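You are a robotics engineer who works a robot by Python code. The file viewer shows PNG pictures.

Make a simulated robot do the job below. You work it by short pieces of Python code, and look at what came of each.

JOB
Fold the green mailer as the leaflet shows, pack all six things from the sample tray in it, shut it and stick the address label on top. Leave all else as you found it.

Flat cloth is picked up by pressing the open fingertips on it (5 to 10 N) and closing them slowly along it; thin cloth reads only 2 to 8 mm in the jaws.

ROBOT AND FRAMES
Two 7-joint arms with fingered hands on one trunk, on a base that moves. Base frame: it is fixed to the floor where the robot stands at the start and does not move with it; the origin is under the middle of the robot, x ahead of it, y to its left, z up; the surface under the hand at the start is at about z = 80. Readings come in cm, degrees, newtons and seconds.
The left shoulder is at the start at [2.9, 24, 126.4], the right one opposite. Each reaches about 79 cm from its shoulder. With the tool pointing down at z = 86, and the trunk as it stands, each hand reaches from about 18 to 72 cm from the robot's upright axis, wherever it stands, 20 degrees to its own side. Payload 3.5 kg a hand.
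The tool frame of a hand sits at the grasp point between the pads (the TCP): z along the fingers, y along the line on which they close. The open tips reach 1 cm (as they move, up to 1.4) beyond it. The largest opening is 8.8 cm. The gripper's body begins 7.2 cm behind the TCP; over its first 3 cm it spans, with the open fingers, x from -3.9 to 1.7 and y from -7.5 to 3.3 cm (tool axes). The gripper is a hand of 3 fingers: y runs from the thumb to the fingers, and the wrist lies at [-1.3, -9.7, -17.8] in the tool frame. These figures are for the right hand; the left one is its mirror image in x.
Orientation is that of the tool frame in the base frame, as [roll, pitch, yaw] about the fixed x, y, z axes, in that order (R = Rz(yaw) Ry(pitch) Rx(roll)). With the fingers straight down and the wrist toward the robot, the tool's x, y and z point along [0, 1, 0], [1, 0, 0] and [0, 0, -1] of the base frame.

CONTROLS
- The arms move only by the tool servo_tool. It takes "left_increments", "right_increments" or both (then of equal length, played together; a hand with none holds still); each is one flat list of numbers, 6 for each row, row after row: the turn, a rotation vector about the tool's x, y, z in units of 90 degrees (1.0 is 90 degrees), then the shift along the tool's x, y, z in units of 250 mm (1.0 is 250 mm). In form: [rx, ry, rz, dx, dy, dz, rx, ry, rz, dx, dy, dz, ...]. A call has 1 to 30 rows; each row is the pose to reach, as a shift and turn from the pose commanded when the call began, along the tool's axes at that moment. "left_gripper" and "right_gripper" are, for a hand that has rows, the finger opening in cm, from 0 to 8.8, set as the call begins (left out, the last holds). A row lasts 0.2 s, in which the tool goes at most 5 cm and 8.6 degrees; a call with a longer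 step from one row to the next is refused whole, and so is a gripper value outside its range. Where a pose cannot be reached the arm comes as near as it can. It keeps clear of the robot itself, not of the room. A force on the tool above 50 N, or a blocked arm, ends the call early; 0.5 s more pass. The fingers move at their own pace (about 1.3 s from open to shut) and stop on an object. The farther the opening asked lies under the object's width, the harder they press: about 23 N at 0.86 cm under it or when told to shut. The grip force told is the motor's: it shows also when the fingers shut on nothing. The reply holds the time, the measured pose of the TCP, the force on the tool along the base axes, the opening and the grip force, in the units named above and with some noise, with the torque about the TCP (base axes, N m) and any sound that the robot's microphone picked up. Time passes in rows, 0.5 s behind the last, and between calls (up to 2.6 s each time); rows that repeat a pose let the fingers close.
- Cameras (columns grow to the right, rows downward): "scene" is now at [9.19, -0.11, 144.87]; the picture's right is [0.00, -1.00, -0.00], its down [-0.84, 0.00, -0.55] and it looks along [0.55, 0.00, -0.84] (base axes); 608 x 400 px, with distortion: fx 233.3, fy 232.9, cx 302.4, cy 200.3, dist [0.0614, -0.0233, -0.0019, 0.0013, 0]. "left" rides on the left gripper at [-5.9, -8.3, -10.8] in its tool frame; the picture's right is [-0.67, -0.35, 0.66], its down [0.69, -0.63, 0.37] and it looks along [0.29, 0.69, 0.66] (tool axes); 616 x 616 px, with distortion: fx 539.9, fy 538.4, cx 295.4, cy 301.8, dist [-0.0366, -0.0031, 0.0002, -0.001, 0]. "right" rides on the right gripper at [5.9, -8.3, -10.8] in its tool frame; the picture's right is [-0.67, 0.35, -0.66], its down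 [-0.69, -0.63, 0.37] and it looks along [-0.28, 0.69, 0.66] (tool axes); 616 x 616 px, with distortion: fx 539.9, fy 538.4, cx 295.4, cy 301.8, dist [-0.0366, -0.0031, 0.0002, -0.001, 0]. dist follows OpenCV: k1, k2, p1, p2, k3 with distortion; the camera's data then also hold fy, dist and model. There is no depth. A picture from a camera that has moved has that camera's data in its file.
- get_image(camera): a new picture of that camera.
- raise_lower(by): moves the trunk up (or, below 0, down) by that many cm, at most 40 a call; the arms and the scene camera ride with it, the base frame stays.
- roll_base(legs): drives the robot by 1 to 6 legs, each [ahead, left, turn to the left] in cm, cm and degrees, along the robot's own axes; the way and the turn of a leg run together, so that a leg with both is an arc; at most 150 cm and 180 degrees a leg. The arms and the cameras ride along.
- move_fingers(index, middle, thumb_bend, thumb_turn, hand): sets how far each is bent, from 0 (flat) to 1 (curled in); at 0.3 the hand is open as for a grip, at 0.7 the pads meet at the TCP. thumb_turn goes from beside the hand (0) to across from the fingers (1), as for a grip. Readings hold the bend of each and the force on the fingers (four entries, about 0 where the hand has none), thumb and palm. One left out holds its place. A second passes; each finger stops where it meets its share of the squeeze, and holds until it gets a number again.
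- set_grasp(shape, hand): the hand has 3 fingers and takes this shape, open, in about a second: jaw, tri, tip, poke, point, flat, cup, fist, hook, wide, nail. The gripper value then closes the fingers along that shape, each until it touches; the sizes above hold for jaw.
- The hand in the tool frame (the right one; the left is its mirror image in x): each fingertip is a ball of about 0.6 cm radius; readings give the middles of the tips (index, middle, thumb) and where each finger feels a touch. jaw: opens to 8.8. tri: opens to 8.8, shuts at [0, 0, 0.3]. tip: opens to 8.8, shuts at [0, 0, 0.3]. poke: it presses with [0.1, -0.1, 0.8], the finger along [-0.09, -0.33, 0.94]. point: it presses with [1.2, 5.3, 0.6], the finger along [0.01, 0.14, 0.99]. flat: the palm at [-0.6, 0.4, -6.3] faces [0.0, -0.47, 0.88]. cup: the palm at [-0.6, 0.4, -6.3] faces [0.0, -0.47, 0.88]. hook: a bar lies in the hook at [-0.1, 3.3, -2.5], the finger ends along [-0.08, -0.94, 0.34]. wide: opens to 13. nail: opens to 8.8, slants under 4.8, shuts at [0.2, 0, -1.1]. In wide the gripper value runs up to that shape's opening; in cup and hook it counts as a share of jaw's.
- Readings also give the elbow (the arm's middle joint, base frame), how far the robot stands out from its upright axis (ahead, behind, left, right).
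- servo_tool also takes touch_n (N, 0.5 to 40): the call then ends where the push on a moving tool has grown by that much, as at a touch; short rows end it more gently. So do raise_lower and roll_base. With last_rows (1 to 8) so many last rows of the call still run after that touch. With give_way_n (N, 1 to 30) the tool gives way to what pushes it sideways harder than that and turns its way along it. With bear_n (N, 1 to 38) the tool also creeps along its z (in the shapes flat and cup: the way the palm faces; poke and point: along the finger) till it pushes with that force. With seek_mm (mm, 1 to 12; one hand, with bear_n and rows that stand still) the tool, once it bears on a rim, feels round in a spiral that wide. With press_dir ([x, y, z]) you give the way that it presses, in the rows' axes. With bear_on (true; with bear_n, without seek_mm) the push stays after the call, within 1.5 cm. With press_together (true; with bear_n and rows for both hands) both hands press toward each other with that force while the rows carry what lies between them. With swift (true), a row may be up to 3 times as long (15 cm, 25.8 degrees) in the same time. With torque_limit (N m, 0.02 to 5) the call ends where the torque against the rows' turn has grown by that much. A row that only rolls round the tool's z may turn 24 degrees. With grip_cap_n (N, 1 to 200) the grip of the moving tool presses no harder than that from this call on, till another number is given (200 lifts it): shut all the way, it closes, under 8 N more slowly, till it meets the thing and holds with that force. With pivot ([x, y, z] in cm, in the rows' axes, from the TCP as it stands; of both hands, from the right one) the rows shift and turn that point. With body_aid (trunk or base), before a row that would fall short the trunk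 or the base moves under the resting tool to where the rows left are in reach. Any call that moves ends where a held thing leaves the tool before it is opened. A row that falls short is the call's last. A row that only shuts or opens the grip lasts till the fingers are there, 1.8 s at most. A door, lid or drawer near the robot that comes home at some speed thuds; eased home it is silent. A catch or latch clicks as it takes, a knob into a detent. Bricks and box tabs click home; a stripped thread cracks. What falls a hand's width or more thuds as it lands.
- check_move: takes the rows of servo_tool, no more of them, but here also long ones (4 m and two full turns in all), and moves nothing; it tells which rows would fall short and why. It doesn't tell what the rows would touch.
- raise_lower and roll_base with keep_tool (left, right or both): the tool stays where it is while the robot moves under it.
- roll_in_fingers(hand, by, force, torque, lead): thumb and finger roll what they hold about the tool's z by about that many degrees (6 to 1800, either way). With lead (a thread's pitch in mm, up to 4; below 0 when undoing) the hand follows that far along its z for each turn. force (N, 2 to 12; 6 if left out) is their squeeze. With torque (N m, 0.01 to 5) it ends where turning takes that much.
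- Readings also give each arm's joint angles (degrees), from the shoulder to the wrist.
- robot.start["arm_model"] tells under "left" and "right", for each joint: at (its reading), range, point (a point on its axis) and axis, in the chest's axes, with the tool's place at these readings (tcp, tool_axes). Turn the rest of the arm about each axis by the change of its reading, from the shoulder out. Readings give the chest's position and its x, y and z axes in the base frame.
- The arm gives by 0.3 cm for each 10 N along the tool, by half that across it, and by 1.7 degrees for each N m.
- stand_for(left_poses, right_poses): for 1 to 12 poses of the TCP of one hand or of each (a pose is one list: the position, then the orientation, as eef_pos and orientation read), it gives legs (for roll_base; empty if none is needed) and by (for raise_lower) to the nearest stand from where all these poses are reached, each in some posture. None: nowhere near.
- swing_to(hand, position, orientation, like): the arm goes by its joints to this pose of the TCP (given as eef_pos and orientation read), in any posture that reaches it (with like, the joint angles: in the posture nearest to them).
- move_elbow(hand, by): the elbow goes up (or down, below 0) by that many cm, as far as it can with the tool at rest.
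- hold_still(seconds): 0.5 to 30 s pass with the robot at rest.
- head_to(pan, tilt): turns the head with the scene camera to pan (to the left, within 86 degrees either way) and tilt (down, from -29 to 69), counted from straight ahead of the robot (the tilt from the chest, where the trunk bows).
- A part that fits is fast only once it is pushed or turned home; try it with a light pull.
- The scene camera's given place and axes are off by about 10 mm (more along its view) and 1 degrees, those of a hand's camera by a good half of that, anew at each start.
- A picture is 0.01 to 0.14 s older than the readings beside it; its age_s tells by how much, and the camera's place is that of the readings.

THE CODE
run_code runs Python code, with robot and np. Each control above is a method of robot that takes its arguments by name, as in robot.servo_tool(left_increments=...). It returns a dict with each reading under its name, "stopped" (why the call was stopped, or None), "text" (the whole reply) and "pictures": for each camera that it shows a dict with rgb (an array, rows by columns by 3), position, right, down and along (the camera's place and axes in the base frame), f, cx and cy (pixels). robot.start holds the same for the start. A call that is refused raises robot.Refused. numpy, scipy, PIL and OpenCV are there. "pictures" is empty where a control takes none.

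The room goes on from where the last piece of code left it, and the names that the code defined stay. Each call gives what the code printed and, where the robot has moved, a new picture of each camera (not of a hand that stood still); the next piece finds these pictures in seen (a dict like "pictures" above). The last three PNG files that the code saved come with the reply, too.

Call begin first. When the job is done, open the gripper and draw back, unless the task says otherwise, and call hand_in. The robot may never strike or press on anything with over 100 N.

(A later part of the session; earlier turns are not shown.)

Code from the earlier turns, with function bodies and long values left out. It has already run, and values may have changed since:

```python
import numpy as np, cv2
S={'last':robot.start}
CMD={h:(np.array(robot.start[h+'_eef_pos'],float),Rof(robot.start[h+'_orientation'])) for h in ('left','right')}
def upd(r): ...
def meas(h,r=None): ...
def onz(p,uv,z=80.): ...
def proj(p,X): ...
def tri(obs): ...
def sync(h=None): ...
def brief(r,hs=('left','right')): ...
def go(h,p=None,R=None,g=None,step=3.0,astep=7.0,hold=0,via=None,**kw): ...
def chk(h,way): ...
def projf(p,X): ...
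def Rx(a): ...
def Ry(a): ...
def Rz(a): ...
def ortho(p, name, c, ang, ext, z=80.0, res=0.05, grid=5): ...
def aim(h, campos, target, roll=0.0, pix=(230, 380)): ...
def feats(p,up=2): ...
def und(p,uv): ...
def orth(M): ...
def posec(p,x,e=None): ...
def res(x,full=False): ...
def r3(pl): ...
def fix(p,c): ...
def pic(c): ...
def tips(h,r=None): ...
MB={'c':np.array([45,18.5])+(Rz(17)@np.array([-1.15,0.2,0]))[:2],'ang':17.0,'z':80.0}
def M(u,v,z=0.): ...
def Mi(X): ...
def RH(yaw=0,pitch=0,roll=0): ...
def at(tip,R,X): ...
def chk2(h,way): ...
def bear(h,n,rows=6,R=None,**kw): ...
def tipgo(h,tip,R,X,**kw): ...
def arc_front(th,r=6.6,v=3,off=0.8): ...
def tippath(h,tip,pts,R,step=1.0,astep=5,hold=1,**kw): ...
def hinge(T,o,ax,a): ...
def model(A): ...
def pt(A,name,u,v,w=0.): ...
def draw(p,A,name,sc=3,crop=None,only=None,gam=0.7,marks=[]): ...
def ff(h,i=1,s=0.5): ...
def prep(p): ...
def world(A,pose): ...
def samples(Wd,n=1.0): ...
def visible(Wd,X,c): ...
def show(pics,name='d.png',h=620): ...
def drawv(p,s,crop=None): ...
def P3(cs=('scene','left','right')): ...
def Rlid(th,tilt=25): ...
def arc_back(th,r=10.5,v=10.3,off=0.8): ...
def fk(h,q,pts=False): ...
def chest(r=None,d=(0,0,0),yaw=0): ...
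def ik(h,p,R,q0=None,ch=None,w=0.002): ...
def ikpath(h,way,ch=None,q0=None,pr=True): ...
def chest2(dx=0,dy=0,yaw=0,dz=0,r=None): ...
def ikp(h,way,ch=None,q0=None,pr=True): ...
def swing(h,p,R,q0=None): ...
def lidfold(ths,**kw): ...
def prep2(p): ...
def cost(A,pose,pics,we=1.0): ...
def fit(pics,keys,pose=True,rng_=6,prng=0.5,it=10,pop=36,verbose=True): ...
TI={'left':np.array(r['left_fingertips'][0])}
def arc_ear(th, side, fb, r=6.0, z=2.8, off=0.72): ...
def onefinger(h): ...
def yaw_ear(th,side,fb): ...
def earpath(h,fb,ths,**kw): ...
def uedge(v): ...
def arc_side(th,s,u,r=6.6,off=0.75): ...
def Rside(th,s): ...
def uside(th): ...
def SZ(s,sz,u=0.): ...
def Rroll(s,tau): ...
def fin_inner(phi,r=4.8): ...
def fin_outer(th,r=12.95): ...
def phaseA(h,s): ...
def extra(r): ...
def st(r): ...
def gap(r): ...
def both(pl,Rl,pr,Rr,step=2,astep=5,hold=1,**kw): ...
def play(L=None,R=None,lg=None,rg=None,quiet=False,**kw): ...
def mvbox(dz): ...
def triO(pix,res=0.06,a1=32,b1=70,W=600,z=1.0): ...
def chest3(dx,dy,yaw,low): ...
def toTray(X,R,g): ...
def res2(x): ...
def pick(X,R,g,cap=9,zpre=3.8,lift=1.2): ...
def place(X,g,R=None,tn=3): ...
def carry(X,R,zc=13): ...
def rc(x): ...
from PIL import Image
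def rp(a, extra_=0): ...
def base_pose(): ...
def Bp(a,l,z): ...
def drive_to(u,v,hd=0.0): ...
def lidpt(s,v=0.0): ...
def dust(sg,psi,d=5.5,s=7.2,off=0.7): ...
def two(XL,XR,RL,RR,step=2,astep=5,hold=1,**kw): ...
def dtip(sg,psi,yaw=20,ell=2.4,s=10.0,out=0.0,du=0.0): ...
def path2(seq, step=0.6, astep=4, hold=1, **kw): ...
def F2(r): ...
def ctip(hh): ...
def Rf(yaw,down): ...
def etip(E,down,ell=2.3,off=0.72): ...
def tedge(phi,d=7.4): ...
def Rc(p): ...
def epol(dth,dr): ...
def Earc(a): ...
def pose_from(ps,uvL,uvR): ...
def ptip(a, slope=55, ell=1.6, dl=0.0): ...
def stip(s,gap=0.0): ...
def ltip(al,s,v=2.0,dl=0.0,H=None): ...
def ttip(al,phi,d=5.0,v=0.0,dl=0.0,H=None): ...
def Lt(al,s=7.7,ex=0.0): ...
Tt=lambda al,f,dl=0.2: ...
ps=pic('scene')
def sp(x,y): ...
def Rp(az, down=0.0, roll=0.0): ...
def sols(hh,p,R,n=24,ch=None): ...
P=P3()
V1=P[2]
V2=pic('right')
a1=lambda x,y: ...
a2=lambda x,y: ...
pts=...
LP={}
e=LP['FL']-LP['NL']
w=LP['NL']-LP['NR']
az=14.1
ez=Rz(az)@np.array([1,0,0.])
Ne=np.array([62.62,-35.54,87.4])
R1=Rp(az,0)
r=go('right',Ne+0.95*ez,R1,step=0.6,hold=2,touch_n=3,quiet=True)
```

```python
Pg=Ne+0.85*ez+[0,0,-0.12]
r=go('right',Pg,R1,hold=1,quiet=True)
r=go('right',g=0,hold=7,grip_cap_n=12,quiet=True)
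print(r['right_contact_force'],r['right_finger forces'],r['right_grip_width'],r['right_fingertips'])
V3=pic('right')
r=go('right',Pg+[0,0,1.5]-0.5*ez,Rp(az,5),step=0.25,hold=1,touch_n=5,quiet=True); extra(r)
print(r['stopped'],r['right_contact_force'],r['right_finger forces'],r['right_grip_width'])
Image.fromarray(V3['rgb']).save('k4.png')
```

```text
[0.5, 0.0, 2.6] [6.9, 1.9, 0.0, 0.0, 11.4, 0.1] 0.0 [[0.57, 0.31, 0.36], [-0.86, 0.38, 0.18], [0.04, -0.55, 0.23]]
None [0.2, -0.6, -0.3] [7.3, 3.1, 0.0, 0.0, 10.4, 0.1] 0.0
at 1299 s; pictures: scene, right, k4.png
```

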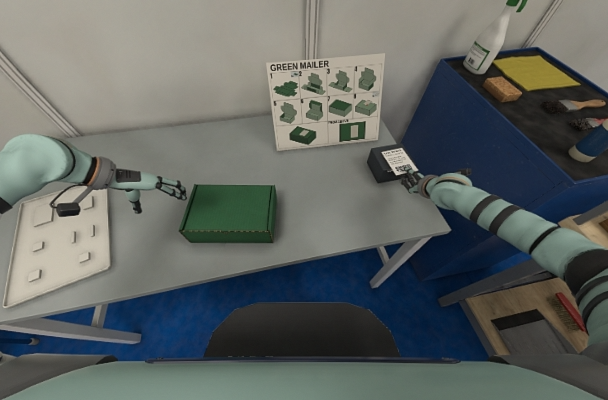

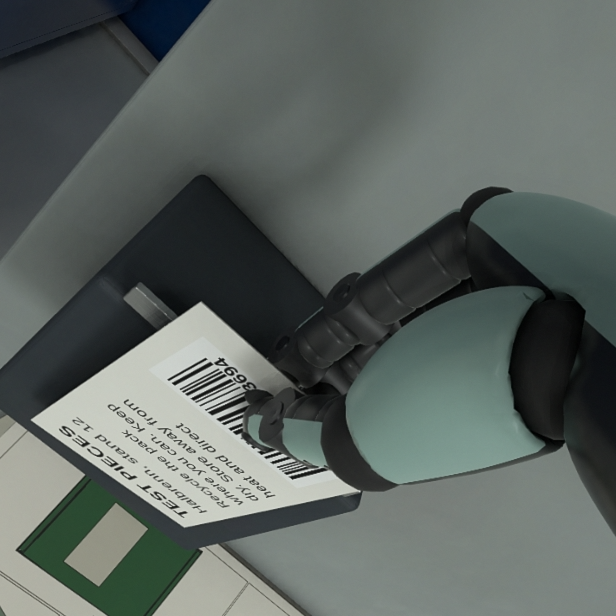

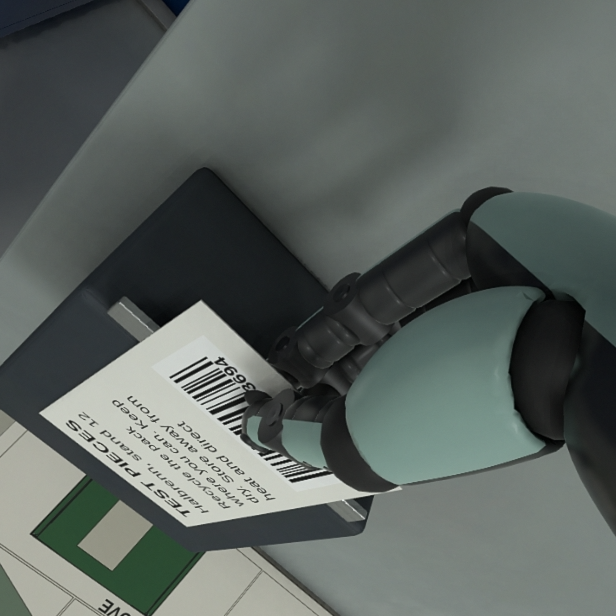

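```python
r=go('right',Pg+[0,0,5]-2*ez,Rp(az,5),step=0.8,quiet=True); print(r['stopped'],r['right_contact_force'])
r=go('right',np.array([53,-24,99.]),Rp(5,12),step=2,quiet=True); print(r['stopped'],r['right_finger forces'],r['right_joint angles']); extra(r)
r=drive_to(-51,0,0); extra(r)
print(Mi(meas('right')[0]),Mi(meas('left')[0]),r['right_finger forces'])
V4=pic('right'); Image.fromarray(V4['rgb'][250:616,0:440]).resize((1320,1098),Image.BICUBIC).save('k5.png')
```

```text
None [0.5, 0.2, -0.3]
None [7.2, 3.6, 0.1, 0.1, 10.8, 0.1] [25.8, 49.5, -40.0, 119.2, 46.2, -86.2, -100.2]
robot at [-50.9  -0.6] hd 0.3 None
[ -1.3  -22.78  19.16] [-11.9   33.48  19.8 ] [7.7, 3.2, 0.0, 0.0, 11.1, 0.0]
at 1305 s; pictures: scene, right, left, k5.png
```

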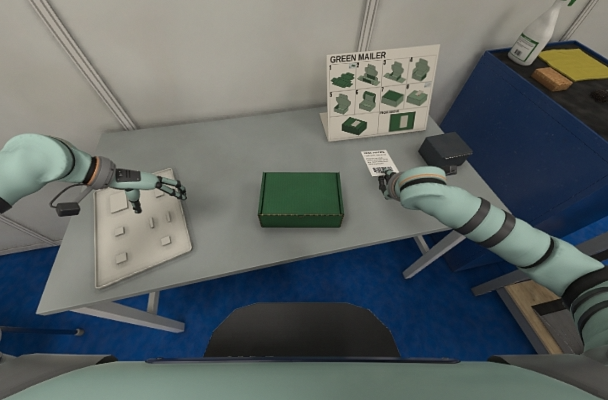

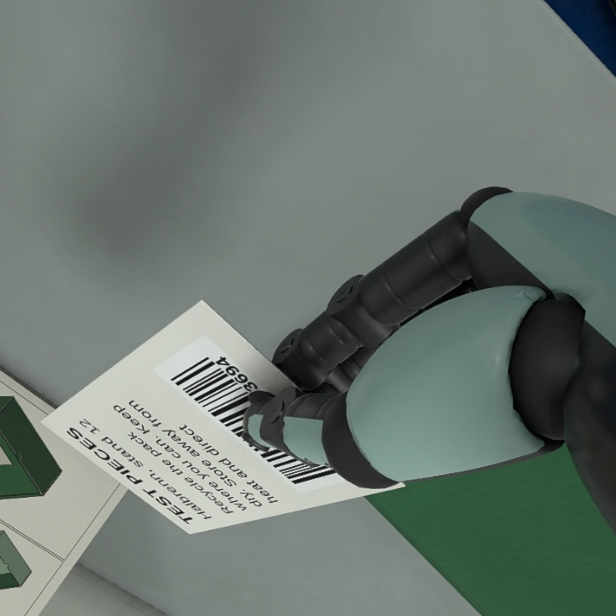

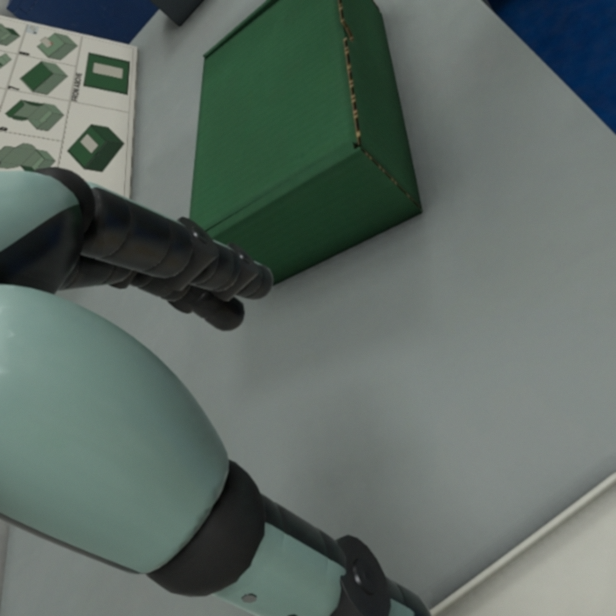

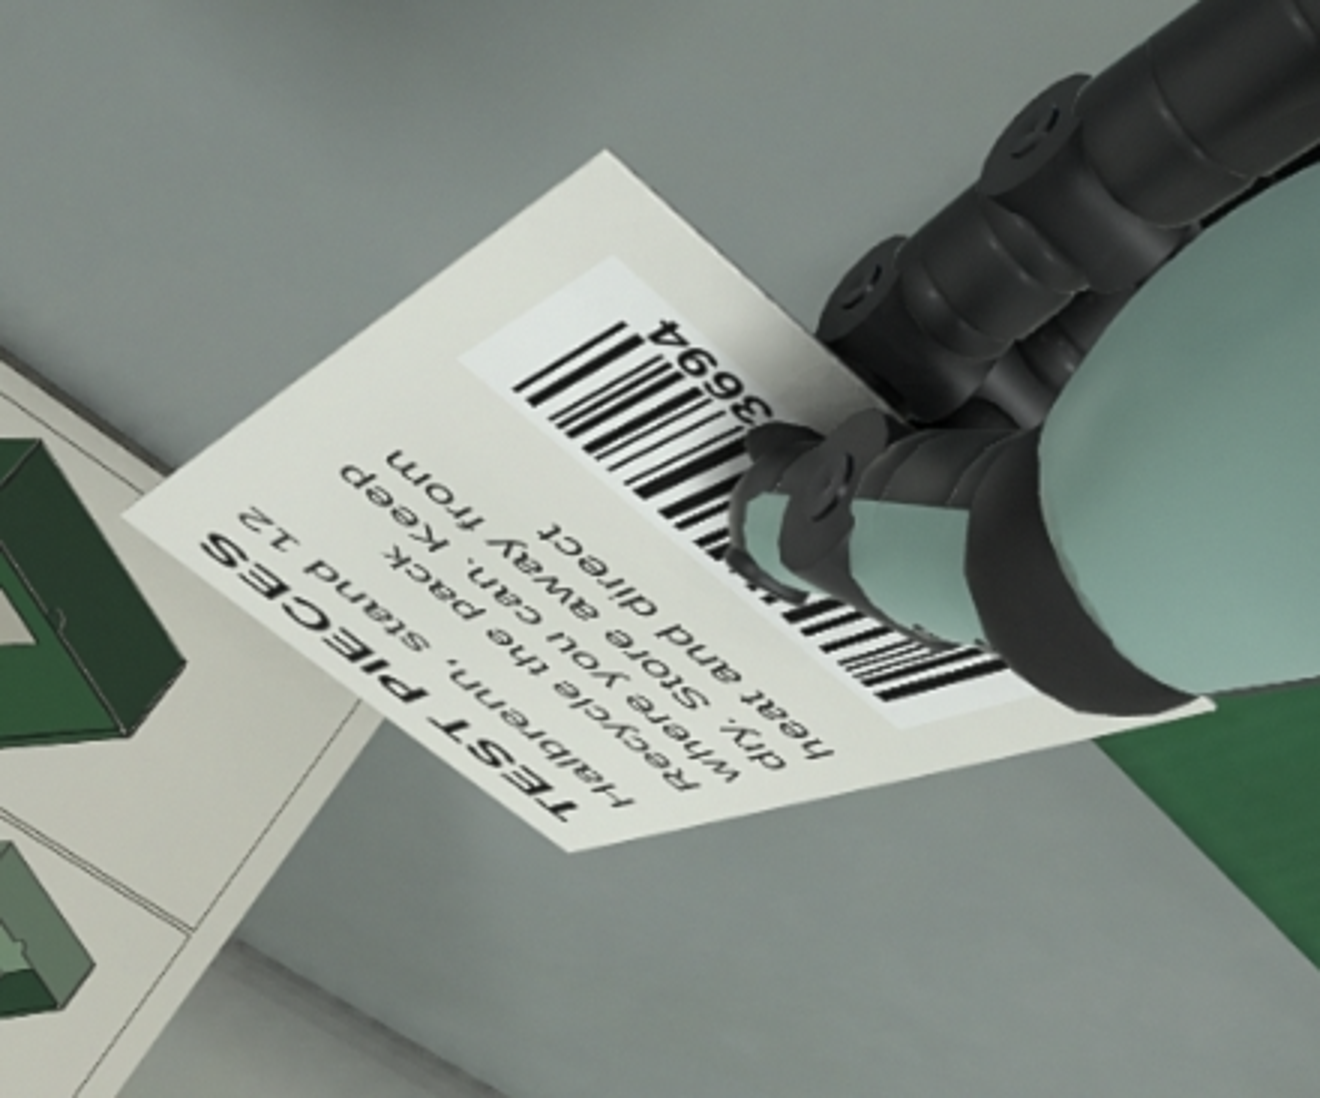

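```python
from scipy.optimize import least_squares
from scipy.spatial.transform import Rotation as Ro
a5=lambda x,y:(x/3-.33,250+y/3-.33)
LW,LL=7.59,11.38
LC=np.array([[LW/2,0,0],[-LW/2,0,0],[-LW/2,0,LL],[LW/2,0,LL]])  # NR NL FL FR in label frame (tool-like axes)
def label_in_tool(V,uvs):
    p_,R_=meas('right')
    def res(x):
        X=(LC@Ro.from_rotvec(x[:3]).as_matrix().T+x[3:])@R_.T+p_
        return np.concatenate([np.ravel(proj(V,X[i]))-np.array(uvs[i]) for i in range(4) if uvs[i] is not None])
    o=least_squares(res,[0,0,0,0,0,-1.0]); print('rot',np.degrees(o.x[:3]).round(1),'t',o.x[3:].round(2),'res',np.abs(o.fun).max().round(1))
    return LC@Ro.from_rotvec(o.x[:3]).as_matrix().T+o.x[3:]
LT=label_in_tool(V4,[a5(606,149),a5(1217,708),a5(570,853),a5(121,516)]); print(LT.round(2))
onefinger('left'); r=robot.move_fingers(hand='left',thumb_turn=1.0,thumb_bend=0.3); upd(r); r=robot.hold_still(seconds=0.7); upd(r); print(r['left_fingertips'])
TI['left']=np.array([-1.0,8.02,-1.9])
FE=(LT[2]+LT[3])/2
def rpose(far,down,daz=0.0):
    R_=Rp(MB['ang']+daz,down); return M(*far)-R_@FE,R_
RLb=Rf(-72,48)
chk2('right',[rpose((5.7,-8,14),20),rpose((5.7,-1.9,10.5),22),rpose((5.7,-1.9,8.3),22)])
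chk2('left',[(at(TI['left'],RLb,M(*X)),RLb) for X in [(0,16,18),(4.5,4,13),(4.6,-1.9,9.2),(4.6,-4.5,8.8)]])
```

```text
rot [ 2.  -1.1 -0.4] t [ 0.08  0.08 -0.9 ] res 0.2
[[ 3.88  0.06 -0.82]
 [-3.71  0.11 -0.97]
 [-3.94 -0.29 10.4 ]
 [ 3.65 -0.34 10.55]]
[[-0.93, 7.95, -1.98], [0.79, -1.58, -3.39], [-3.09, 4.88, -4.01]] [0.0, 0.91, 0.33, 0.27]
[[-0.89, 8.06, -1.96], [0.78, -0.6, -4.78], [-2.22, -4.4, 0.18]]
every row is in reach
every row is in reach
at 1312 s; pictures: scene, left
```

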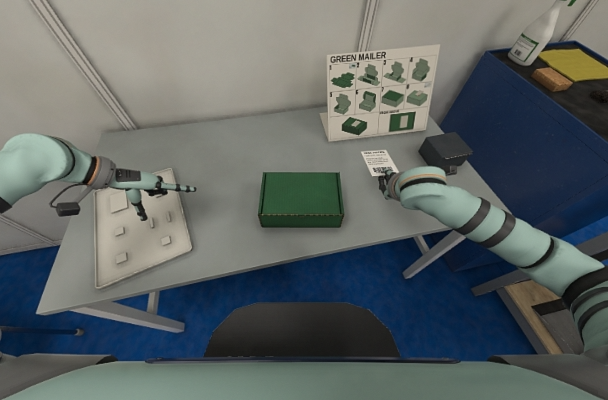

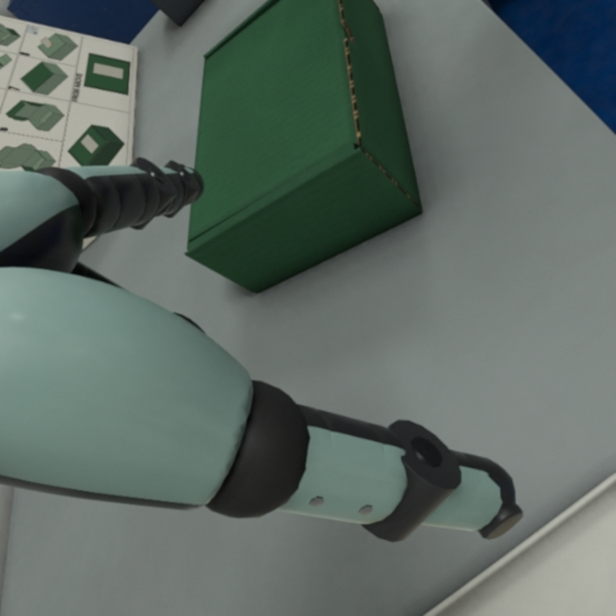

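```python
P=P3(('scene','left')); fit(P,['L'],pose=True,rng_=1,prng=0.15)
r=go('right',*rpose((5.7,-8,14),20,-1.1),step=2.5,quiet=True)
r=go('right',*rpose((5.7,-1.9,9.6),23,-1.1),step=1.5,hold=1,quiet=True); print(r['stopped'],r['right_joint angles'],Mi(meas('right')[0]))
r=tipgo('left',TI['left'],Rf(-75,15),(-1,12,13.5),step=2.5,hold=1,quiet=True); print(r['stopped'],r['left_joint angles'])
p_,R_=meas('right'); print([Mi(p_+R_@x).round(2) for x in LT])
V5=pic('right')
```

```text
pose [48.63 19.85  0.38] {'L': 88.0} -981.6
None [38.0, 12.2, -54.2, 96.4, 45.8, -112.3, -77.1] [-4.13 -1.85 13.27]
None [33.0, 42.9, -35.0, 75.2, 117.2, -67.7, -50.2]
[array([-5.04, -5.66, 13.56]), array([-5.01,  1.93, 13.56]), array([5.63, 1.89, 9.54]), array([ 5.6 , -5.7 ,  9.54])]
at 1319 s; pictures: scene, right, left
```

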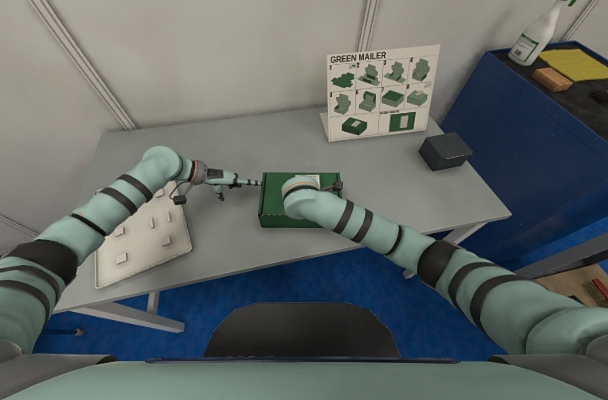

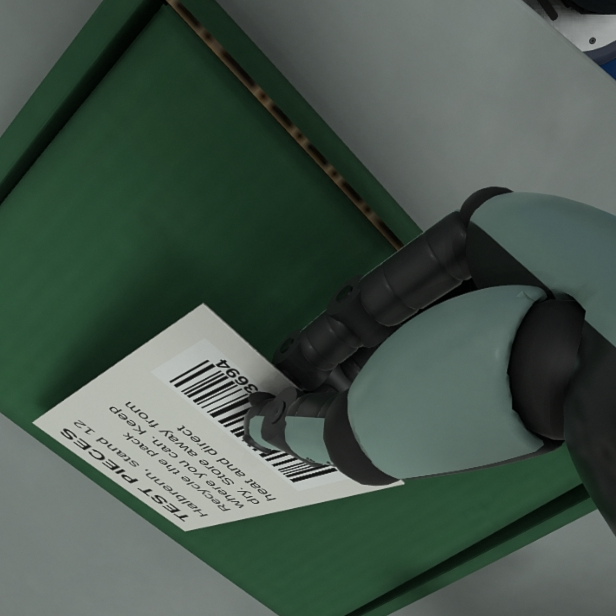

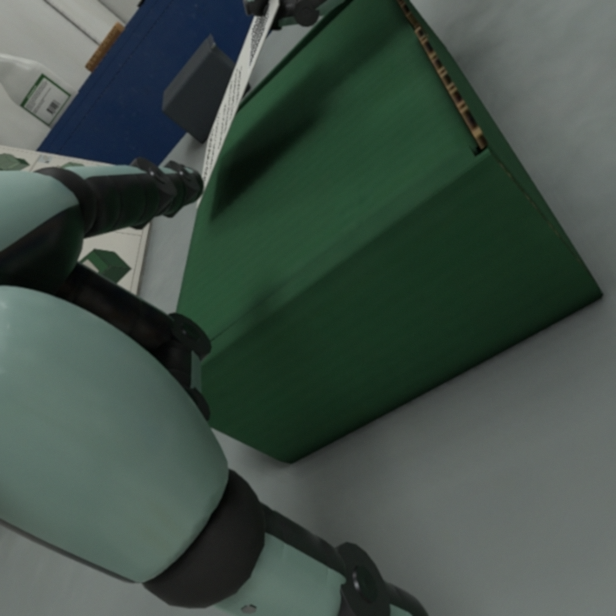

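```python
import cv2
def refine(V,uvs):
    g=cv2.cvtColor(np.ascontiguousarray(V['rgb']),cv2.COLOR_RGB2GRAY)
    c=np.array(uvs,np.float32).reshape(-1,1,2); cv2.cornerSubPix(g,c,(4,4),(-1,-1),(3,30,0.01)); return c.reshape(-1,2)
uv=refine(V5,[(203,303),(404,483),(185,530),(33,423)]); print(uv)
LT=label_in_tool(V5,[uv[0],(404.5,483),uv[2],uv[3]]); FE=(LT[2]+LT[3])/2
p_,R_=meas('right'); W=np.array([Mi(p_+R_@x) for x in LT]); print(W.round(2))
yawerr=np.degrees(np.arctan2((W[2]+W[3]-W[0]-W[1])[1],(W[2]+W[3]-W[0]-W[1])[0])); print(yawerr)
DAZ=-1.1-yawerr
r=tipgo('left',TI['left'],RLb,(3.5,6,15),step=2,quiet=True)
r=tipgo('left',TI['left'],RLb,(4.5,-1.9,12.2),step=1.5,quiet=True)
r=go('right',*rpose((5.75,-1.9,8.3),22,DAZ),step=0.25,hold=1,touch_n=2.5,quiet=True); print(r['stopped'],r['right_contact_force'],r['right_finger forces']); extra(r)
p_,R_=meas('right'); print(np.array([Mi(p_+R_@x) for x in LT]).round(2))
```

```text
[[202.51 302.62]
 [404.51 483.33]
 [184.57 531.05]
 [ 31.59 422.26]]
rot [ 2.4  0.2 -2.2] t [ 0.02 -0.2  -0.89] res 0.1
[[-4.95 -5.6  13.97]
 [-4.86  1.98 13.67]
 [ 5.81  1.69  9.72]
 [ 5.71 -5.89 10.01]]
-1.548821387915777
None [0.7, -0.7, 0.1] [7.1, 3.3, 0.0, 0.0, 10.3, 0.1]
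[[-4.99 -5.85 12.19]
 [-5.1   1.73 11.89]
 [ 5.62  1.74  8.08]
 [ 5.74 -5.84  8.38]]
at 1325 s; pictures: scene, right, left
```

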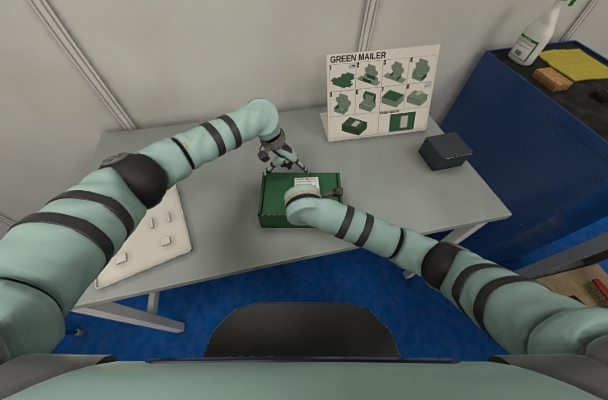

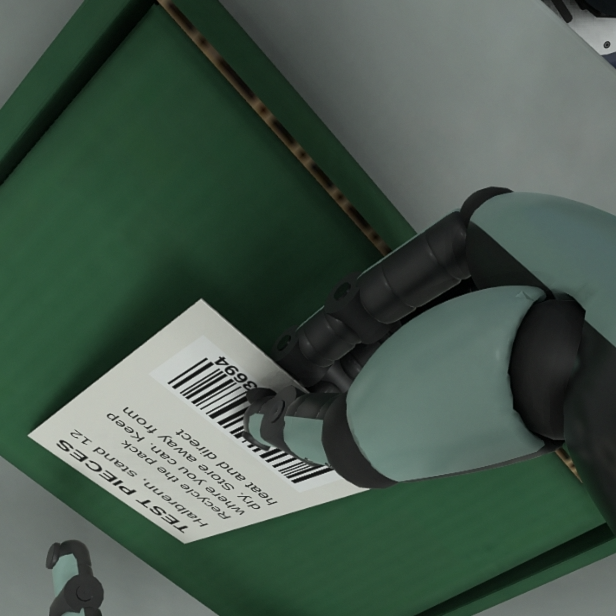

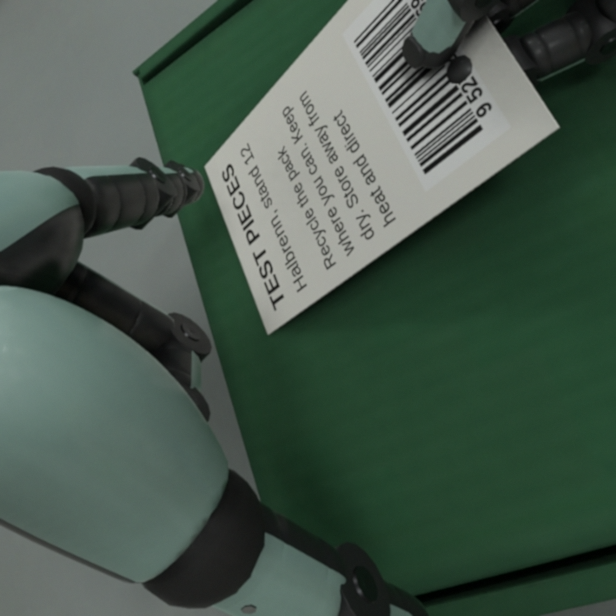

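```python
VL,VR=pic('left'),pic('right')
ur=refine(VR,[(201,298),(185,543),(27,435)]); ul=refine(VL,[(560,127),(269,334),(205,166)])
for nm,i in (('FL',1),('FR',2)):
    o=tri([(VL,ul[i]),(VR,ur[i])]); print(nm,Mi(o[0]).round(2),o[1])
LT=label_in_tool(VR,[ur[0],None,ur[1],ur[2]]); FE=(LT[2]+LT[3])/2
p_,R_=meas('right'); print(np.array([Mi(p_+R_@x) for x in LT]).round(2), Mi(p_))
print([Mi(t).round(2) for t in tips('right')])
```

```text
FL [5.62 2.12 8.35] [array([-4.9, -0.8]), array([ 4.1, -2.1])]
FR [ 5.95 -5.53  8.51] [array([-4.4, -1.1]), array([ 4.9, -2.4])]
rot [ 5.3 -1.  -2.1] t [ 0.06 -0.06 -0.97] res 0.0
[[-5.05 -5.89 12.05]
 [-5.3   1.69 11.83]
 [ 5.6   1.95  8.58]
 [ 5.85 -5.63  8.8 ]] [-4.3  -2.03 11.52]
[array([-4.18, -2.52, 11.09]), array([-4.34, -1.17, 10.95]), array([-3.94, -2.04, 11.81])]
at 1325 s; pictures: none, as the robot has not moved
```

```python
p0,R0=CMD['right']; piv=M(5.75,-1.8,8.4)
Rn=Rz(-1.6); p1=piv+Rn@(p0-piv); R1_=Rn@R0
r=go('right',p1,R1_,step=0.2,astep=0.8,quiet=True)
r=tipgo('left',TI['left'],RLb,(4.6,-1.8,10.0),step=0.8,quiet=True)
r=tipgo('left',TI['left'],RLb,(4.6,-1.8,9.2),step=0.1,touch_n=1.5,quiet=True); print(r['left_finger forces'],Mi(tips('left')[0]),r['left_contact_force'])
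azc=MB['ang']+DAZ-1.6
TF=np.array([-0.2,0.95,0.3])   # right fingertip centres at opening 0.8
def rfin(u,z,down):
    R_=Rp(azc,down); return M(u,Mi(p1)[1]+0.2,z)-R_@TF,R_
print(Mi(p1+R1_@TF))
chk2('right',[rfin(-4.4,10.3,32),rfin(-4.5,9.55,46),rfin(-7.5,9.6,46),rfin(-12,12,46)])
```

```text
[0.1, 0.0, 0.1, 0.0, 0.1, 0.1] [ 4.66 -2.03  9.38] [-0.7, -0.2, 0.4]
[-4.3  -1.45 10.61]
every row is in reach
at 1328 s; pictures: scene, left
```

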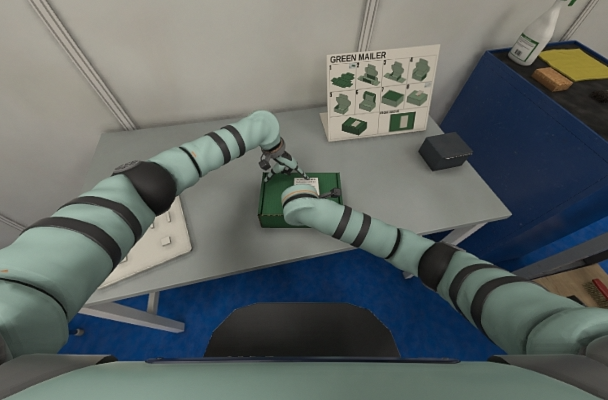

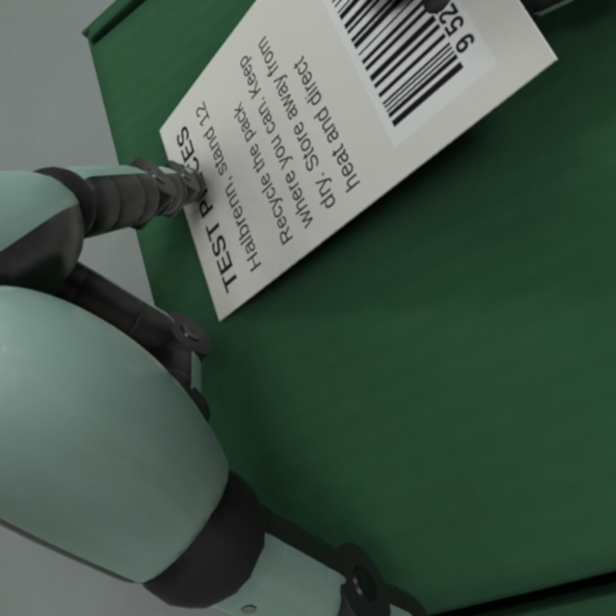

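```python
zl=9.2
def ltouch(fmin=0.9,zmin=8.3):
    global zl
    r=S['last']
    while r['left_finger forces'][0]<fmin and zl>zmin:
        zl-=0.12; r=tipgo('left',TI['left'],RLb,(4.6,-1.8,zl),quiet=True)
    print('left',round(zl,2),r['left_finger forces'][0],Mi(tips('left')[0]).round(2)); return r
ltouch()
r=go('right',g=0.8,hold=4,quiet=True); print(r['right_finger forces'],r['right_grip_width'],r['right_fingertips'],r['right_contact_force']); extra(r)
ltouch()
r=go('right',*rfin(-4.4,10.2,32),step=0.3,astep=3,quiet=True); print(r['right_finger forces'],r['right_contact_force'])
ltouch()
r=go('right',*rfin(-4.5,9.6,46),step=0.3,astep=3,quiet=True); print(r['right_finger forces'],r['right_contact_force'],[Mi(t).round(2) for t in tips('right')])
r=ltouch(1.5); extra(r)
```

```text
left 8.72 2.9 [ 5.03 -1.98  8.96]
[0.0, 0.2, 0.0, 0.1, 0.0, 0.1] 0.45 [[0.53, 0.92, 0.42], [-0.94, 0.83, 0.22], [0.08, -0.82, 0.21]] [0.1, 0.3, -0.2]
left 8.72 2.8 [ 5.02 -1.97  8.94]
[0.1, 0.1, 0.0, 0.0, 0.0, 0.1] [-0.4, 0.4, -0.1]
left 8.72 2.6 [ 5.02 -1.96  8.92]
[0.1, 0.2, 0.1, 0.0, 0.0, 0.0] [-0.3, -1.0, -0.9] [array([-4.54, -2.26,  9.51]), array([-4.59, -0.79,  9.72]), array([-3.43, -1.84, 10.87])]
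left 8.72 2.3 [ 4.95 -1.86  8.89]
at 1335 s; pictures: scene, right, left
```

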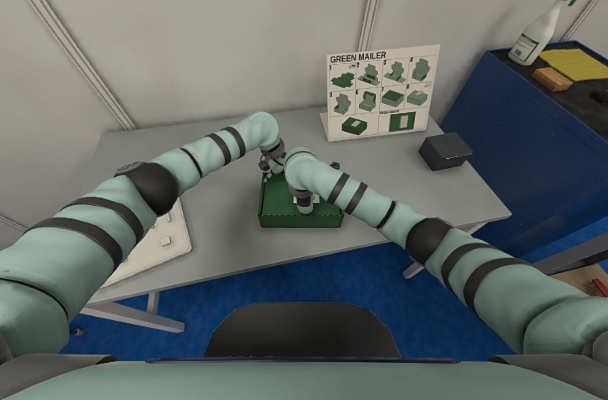

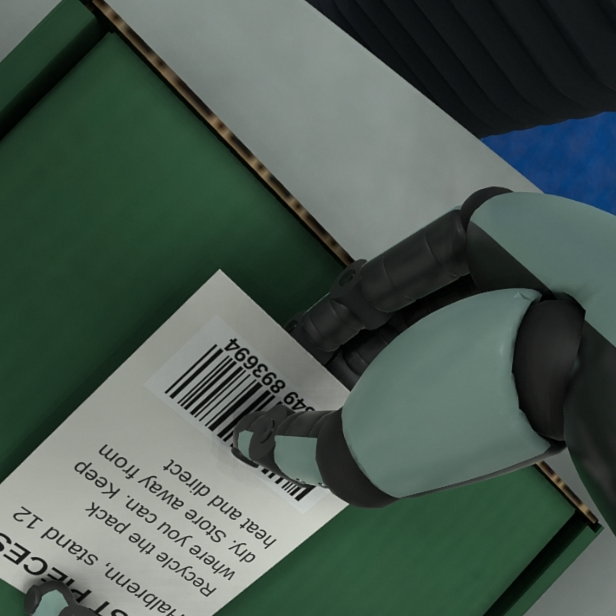

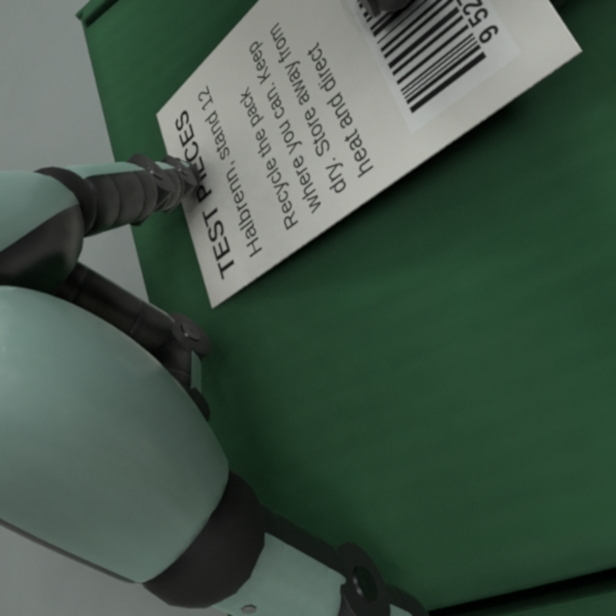

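```python
r=go('right',*rfin(-4.6,9.45,46),g=1.4,hold=2,quiet=True)
r=go('right',*rfin(-6.6,9.45,46),step=0.3,quiet=True); print(r['right_finger forces'],r['right_contact_force'],r['left_finger forces']); extra(r)
r=go('right',*rfin(-8.5,10.2,46),step=0.6,quiet=True); extra(r)
r=go('right',*rfin(-11,-0+14,40),step=1.5,hold=1,quiet=True); extra(r); print(r['stopped'],r['left_finger forces'],Mi(tips('left')[0]))
```

```text
[0.0, 0.1, 0.1, 0.1, 0.0, 0.1] [0.2, 1.2, -0.1] [1.5, 0.0, 0.0, 0.0, 0.0, 0.1]
None [1.6, 0.1, 0.0, 0.1, 0.1, 0.1] [ 4.84 -1.72  8.68]
at 1340 s; pictures: scene, right
```

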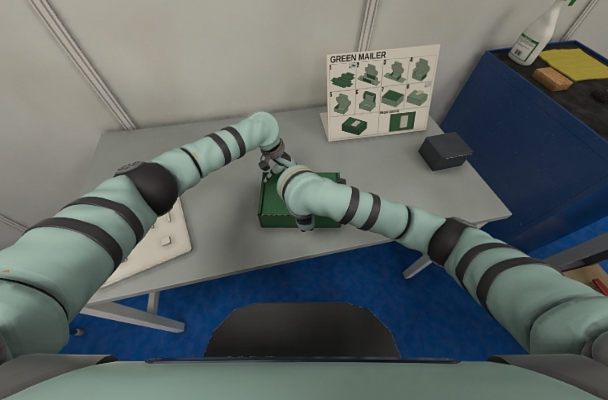

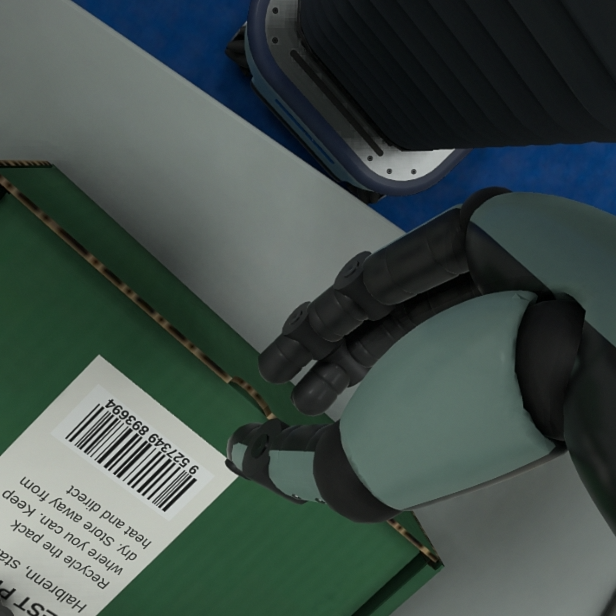

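```python
r=go('right',M(-10,-14,19),Rp(MB['ang']+10,25),step=2.5,g=3,quiet=True,grip_cap_n=200); print(r['stopped'])
RLp=Rf(-72,58)
def press(u,v,F=8.0,z0=9.6):
    r=tipgo('left',TI['left'],RLp,(u,v,z0),step=1.5,quiet=True)
    z=8.3; r=tipgo('left',TI['left'],RLp,(u,v,z),step=0.3,hold=1,quiet=True)
    while r['left_finger forces'][0]<F-1 and z>6.8 and not r['stopped']:
        z-=min(0.45,max(0.12,(F-r['left_finger forces'][0])*0.1)); r=tipgo('left',TI['left'],RLp,(u,v,z),step=0.2,hold=1,quiet=True)
    r=robot.hold_still(seconds=1.5); upd(r)
    print((u,v),round(z,2),r['left_finger forces'][0],r['left_mean force'],Mi(tips('left')[0]).round(2)); extra(r)
    r=tipgo('left',TI['left'],RLp,(u,v,z0),step=0.4,quiet=True)
    return r
r=tipgo('left',TI['left'],RLb,(4.6,-1.8,9.8),step=0.4,quiet=True)
r=press(0.2,-1.8)
r=press(3.8,-1.8); r=press(-3.6,-1.8)
```

```text
None
(0.2, -1.8) 8.1 8.0 [-1.05, 2.73, 8.03] [ 0.13 -1.96  8.57]
(3.8, -1.8) 8.03 8.9 [-1.1, 3.13, 8.97] [ 4.03 -1.79  8.57]
(-3.6, -1.8) 7.85 8.2 [-0.45, 2.48, 8.25] [-3.41 -1.96  8.52]
at 1361 s; pictures: scene, right, left
```

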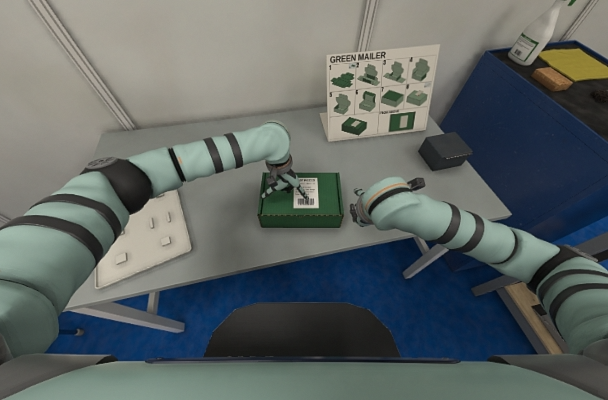

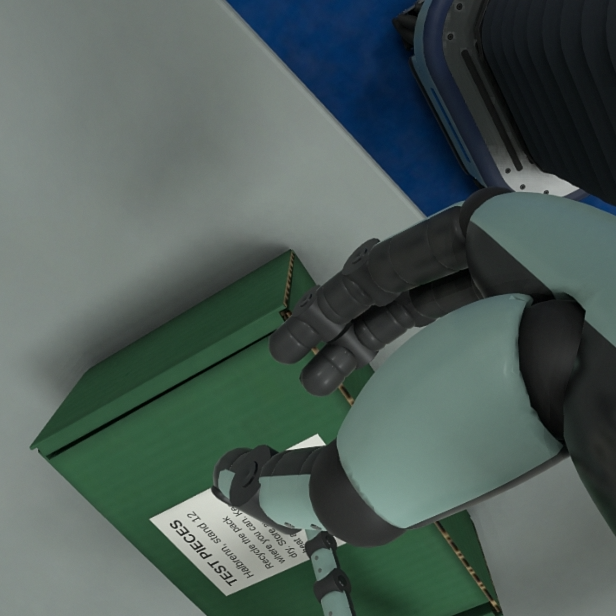

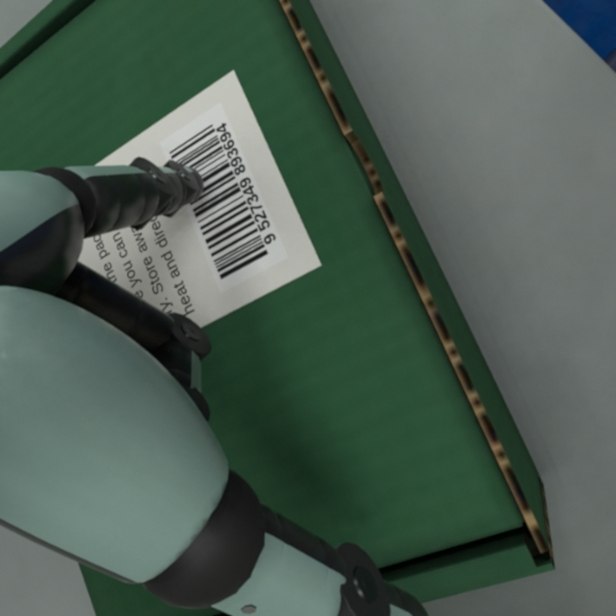

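```python
for u,v in ((-4.3,0.7),(0.2,0.7),(4.6,0.7),(4.6,-4.3),(0.2,-4.3),(-4.3,-4.3)):
    r=press(u,v)
r=tipgo('left',TI['left'],RLb,(3,6,16),step=2,hold=1,quiet=True)
VA=pic('left')
```

```text
(-4.3, 0.7) 7.85 8.3 [-1.21, 2.52, 8.19] [-4.48  0.48  8.57]
(0.2, 0.7) 7.85 9.9 [-1.24, 3.07, 10.23] [0.5  0.42 8.66]
(4.6, 0.7) 7.93 9.0 [-0.84, 2.22, 8.97] [4.93 0.75 8.71]
(4.6, -4.3) 8.3 7.9 [-0.73, 2.46, 8.06] [ 4.56 -4.67  8.79]
(0.2, -4.3) 7.98 10.2 [-0.71, 3.72, 10.53] [ 0.39 -4.58  8.59]
(-4.3, -4.3) 7.85 8.5 [-0.8, 2.95, 8.42] [-4.13 -4.62  8.36]
at 1399 s; pictures: scene, left
```

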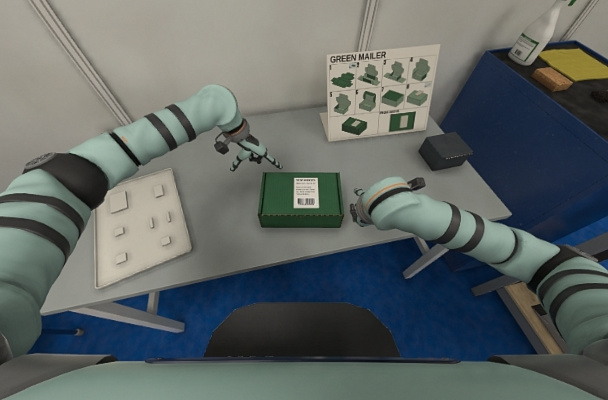

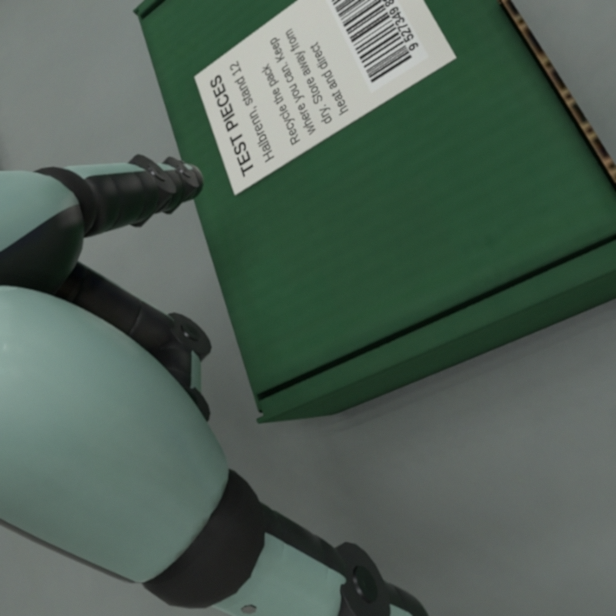

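```python
uA=refine(VA,[(194,77),(235,194),(456,57)])
r=tipgo('left',TI['left'],RLp,(2.5,-3.0,9.8),step=2,quiet=True)
z=8.8
r=tipgo('left',TI['left'],RLp,(2.5,-3.0,z),step=0.3,hold=1,quiet=True)
while r['left_finger forces'][0]<2.0 and z>8.2:
    z-=0.1; r=tipgo('left',TI['left'],RLp,(2.5,-3.0,z),hold=1,quiet=True)
print(z,r['left_finger forces'][0],Mi(tips('left')[0]).round(2))
r=tipgo('left',TI['left'],RLp,(2.5,-0.5,z),step=0.25,hold=1,quiet=True); print(r['left_finger forces'][0],r['left_contact_force'],Mi(tips('left')[0]).round(2))
r=tipgo('left',TI['left'],RLp,(2.5,-0.5,10),step=0.4,quiet=True)
r=tipgo('left',TI['left'],RLb,(3,6,16),step=2,hold=1,quiet=True); extra(r)
VB=pic('left'); uB=refine(VB,uA)
print(uA,uB)
print([Mi(onz(VB,q,88.15)).round(2) for q in uB])
ref=[(258,412),(140,12)]; print(refine(VA,ref),refine(VB,ref))
```

```text
8.400000000000002 4.2 [ 2.64 -3.29  8.69]
2.8 [0.3, -1.0, 3.5] [ 2.71 -0.81  8.6 ]
[[193.67  76.27]
 [234.52 194.74]
 [456.13  57.24]] [[194.41  73.91]
 [235.66 192.68]
 [456.13  57.24]]
[array([ 5.66, -5.33,  8.15]), array([5.61, 2.33, 8.15]), array([-5.73,  2.62,  8.15])]
[[258. 412.]
 [140.  12.]] [[258.   412.  ]
 [138.81  14.62]]
at 1409 s; pictures: scene
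```

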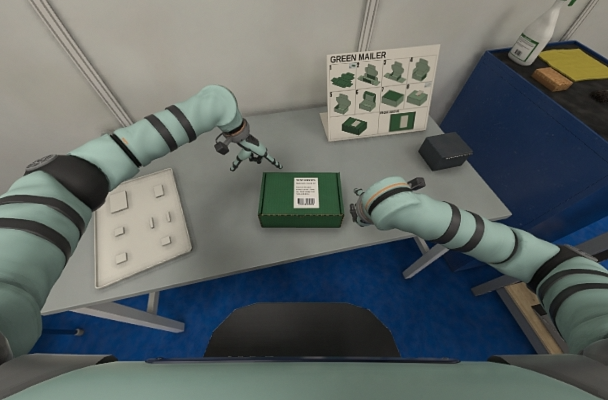

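```python
r=tipgo('left',TI['left'],Rf(-68,25),(-6,24,22),step=3,quiet=True)
r=robot.set_grasp(shape='jaw',hand='left'); upd(r); sync()
r=go('left',g=8.8,hold=1,quiet=True)
r=go('right',M(-8,-27,24),Rp(MB['ang']+10,20),g=8.8,step=3,quiet=True); print(r['stopped'])
r=robot.hold_still(seconds=25); upd(r); extra(r)
ps=pic('scene'); p0s=fix(robot.start['pictures']['scene'],'scene')
def topview(p,ext=(15,105,-60,100),z=80.5,res=0.2):
    xs=np.arange(ext[1],ext[0],-res); ys=np.arange(ext[3],ext[2],-res)
    X=np.stack([*np.meshgrid(xs,ys,indexing='ij'),np.full((len(xs),len(ys)),z)],-1).reshape(-1,3)
    uv=np.array(proj(p,X)).reshape(len(xs),len(ys),2).astype(np.float32)
    return cv2.remap(np.ascontiguousarray(p['rgb']),uv[...,0],uv[...,1],cv2.INTER_CUBIC)
a,b=topview(p0s),topview(ps)
Image.fromarray(np.vstack([a,b,((a.astype(int)+b)//2).astype(np.uint8)])).save('m1.png')
Image.fromarray(ps['rgb'][150:250,235:365]).resize((1170,900),Image.BICUBIC).save('m2.png')
print(Mi(meas('left')[0]),Mi(meas('right')[0]))
```

```text
None
[-8.08 31.6  19.81] [ -7.89 -27.14  24.19]
at 1440 s; pictures: scene, right, left, m1.png, m2.png
```

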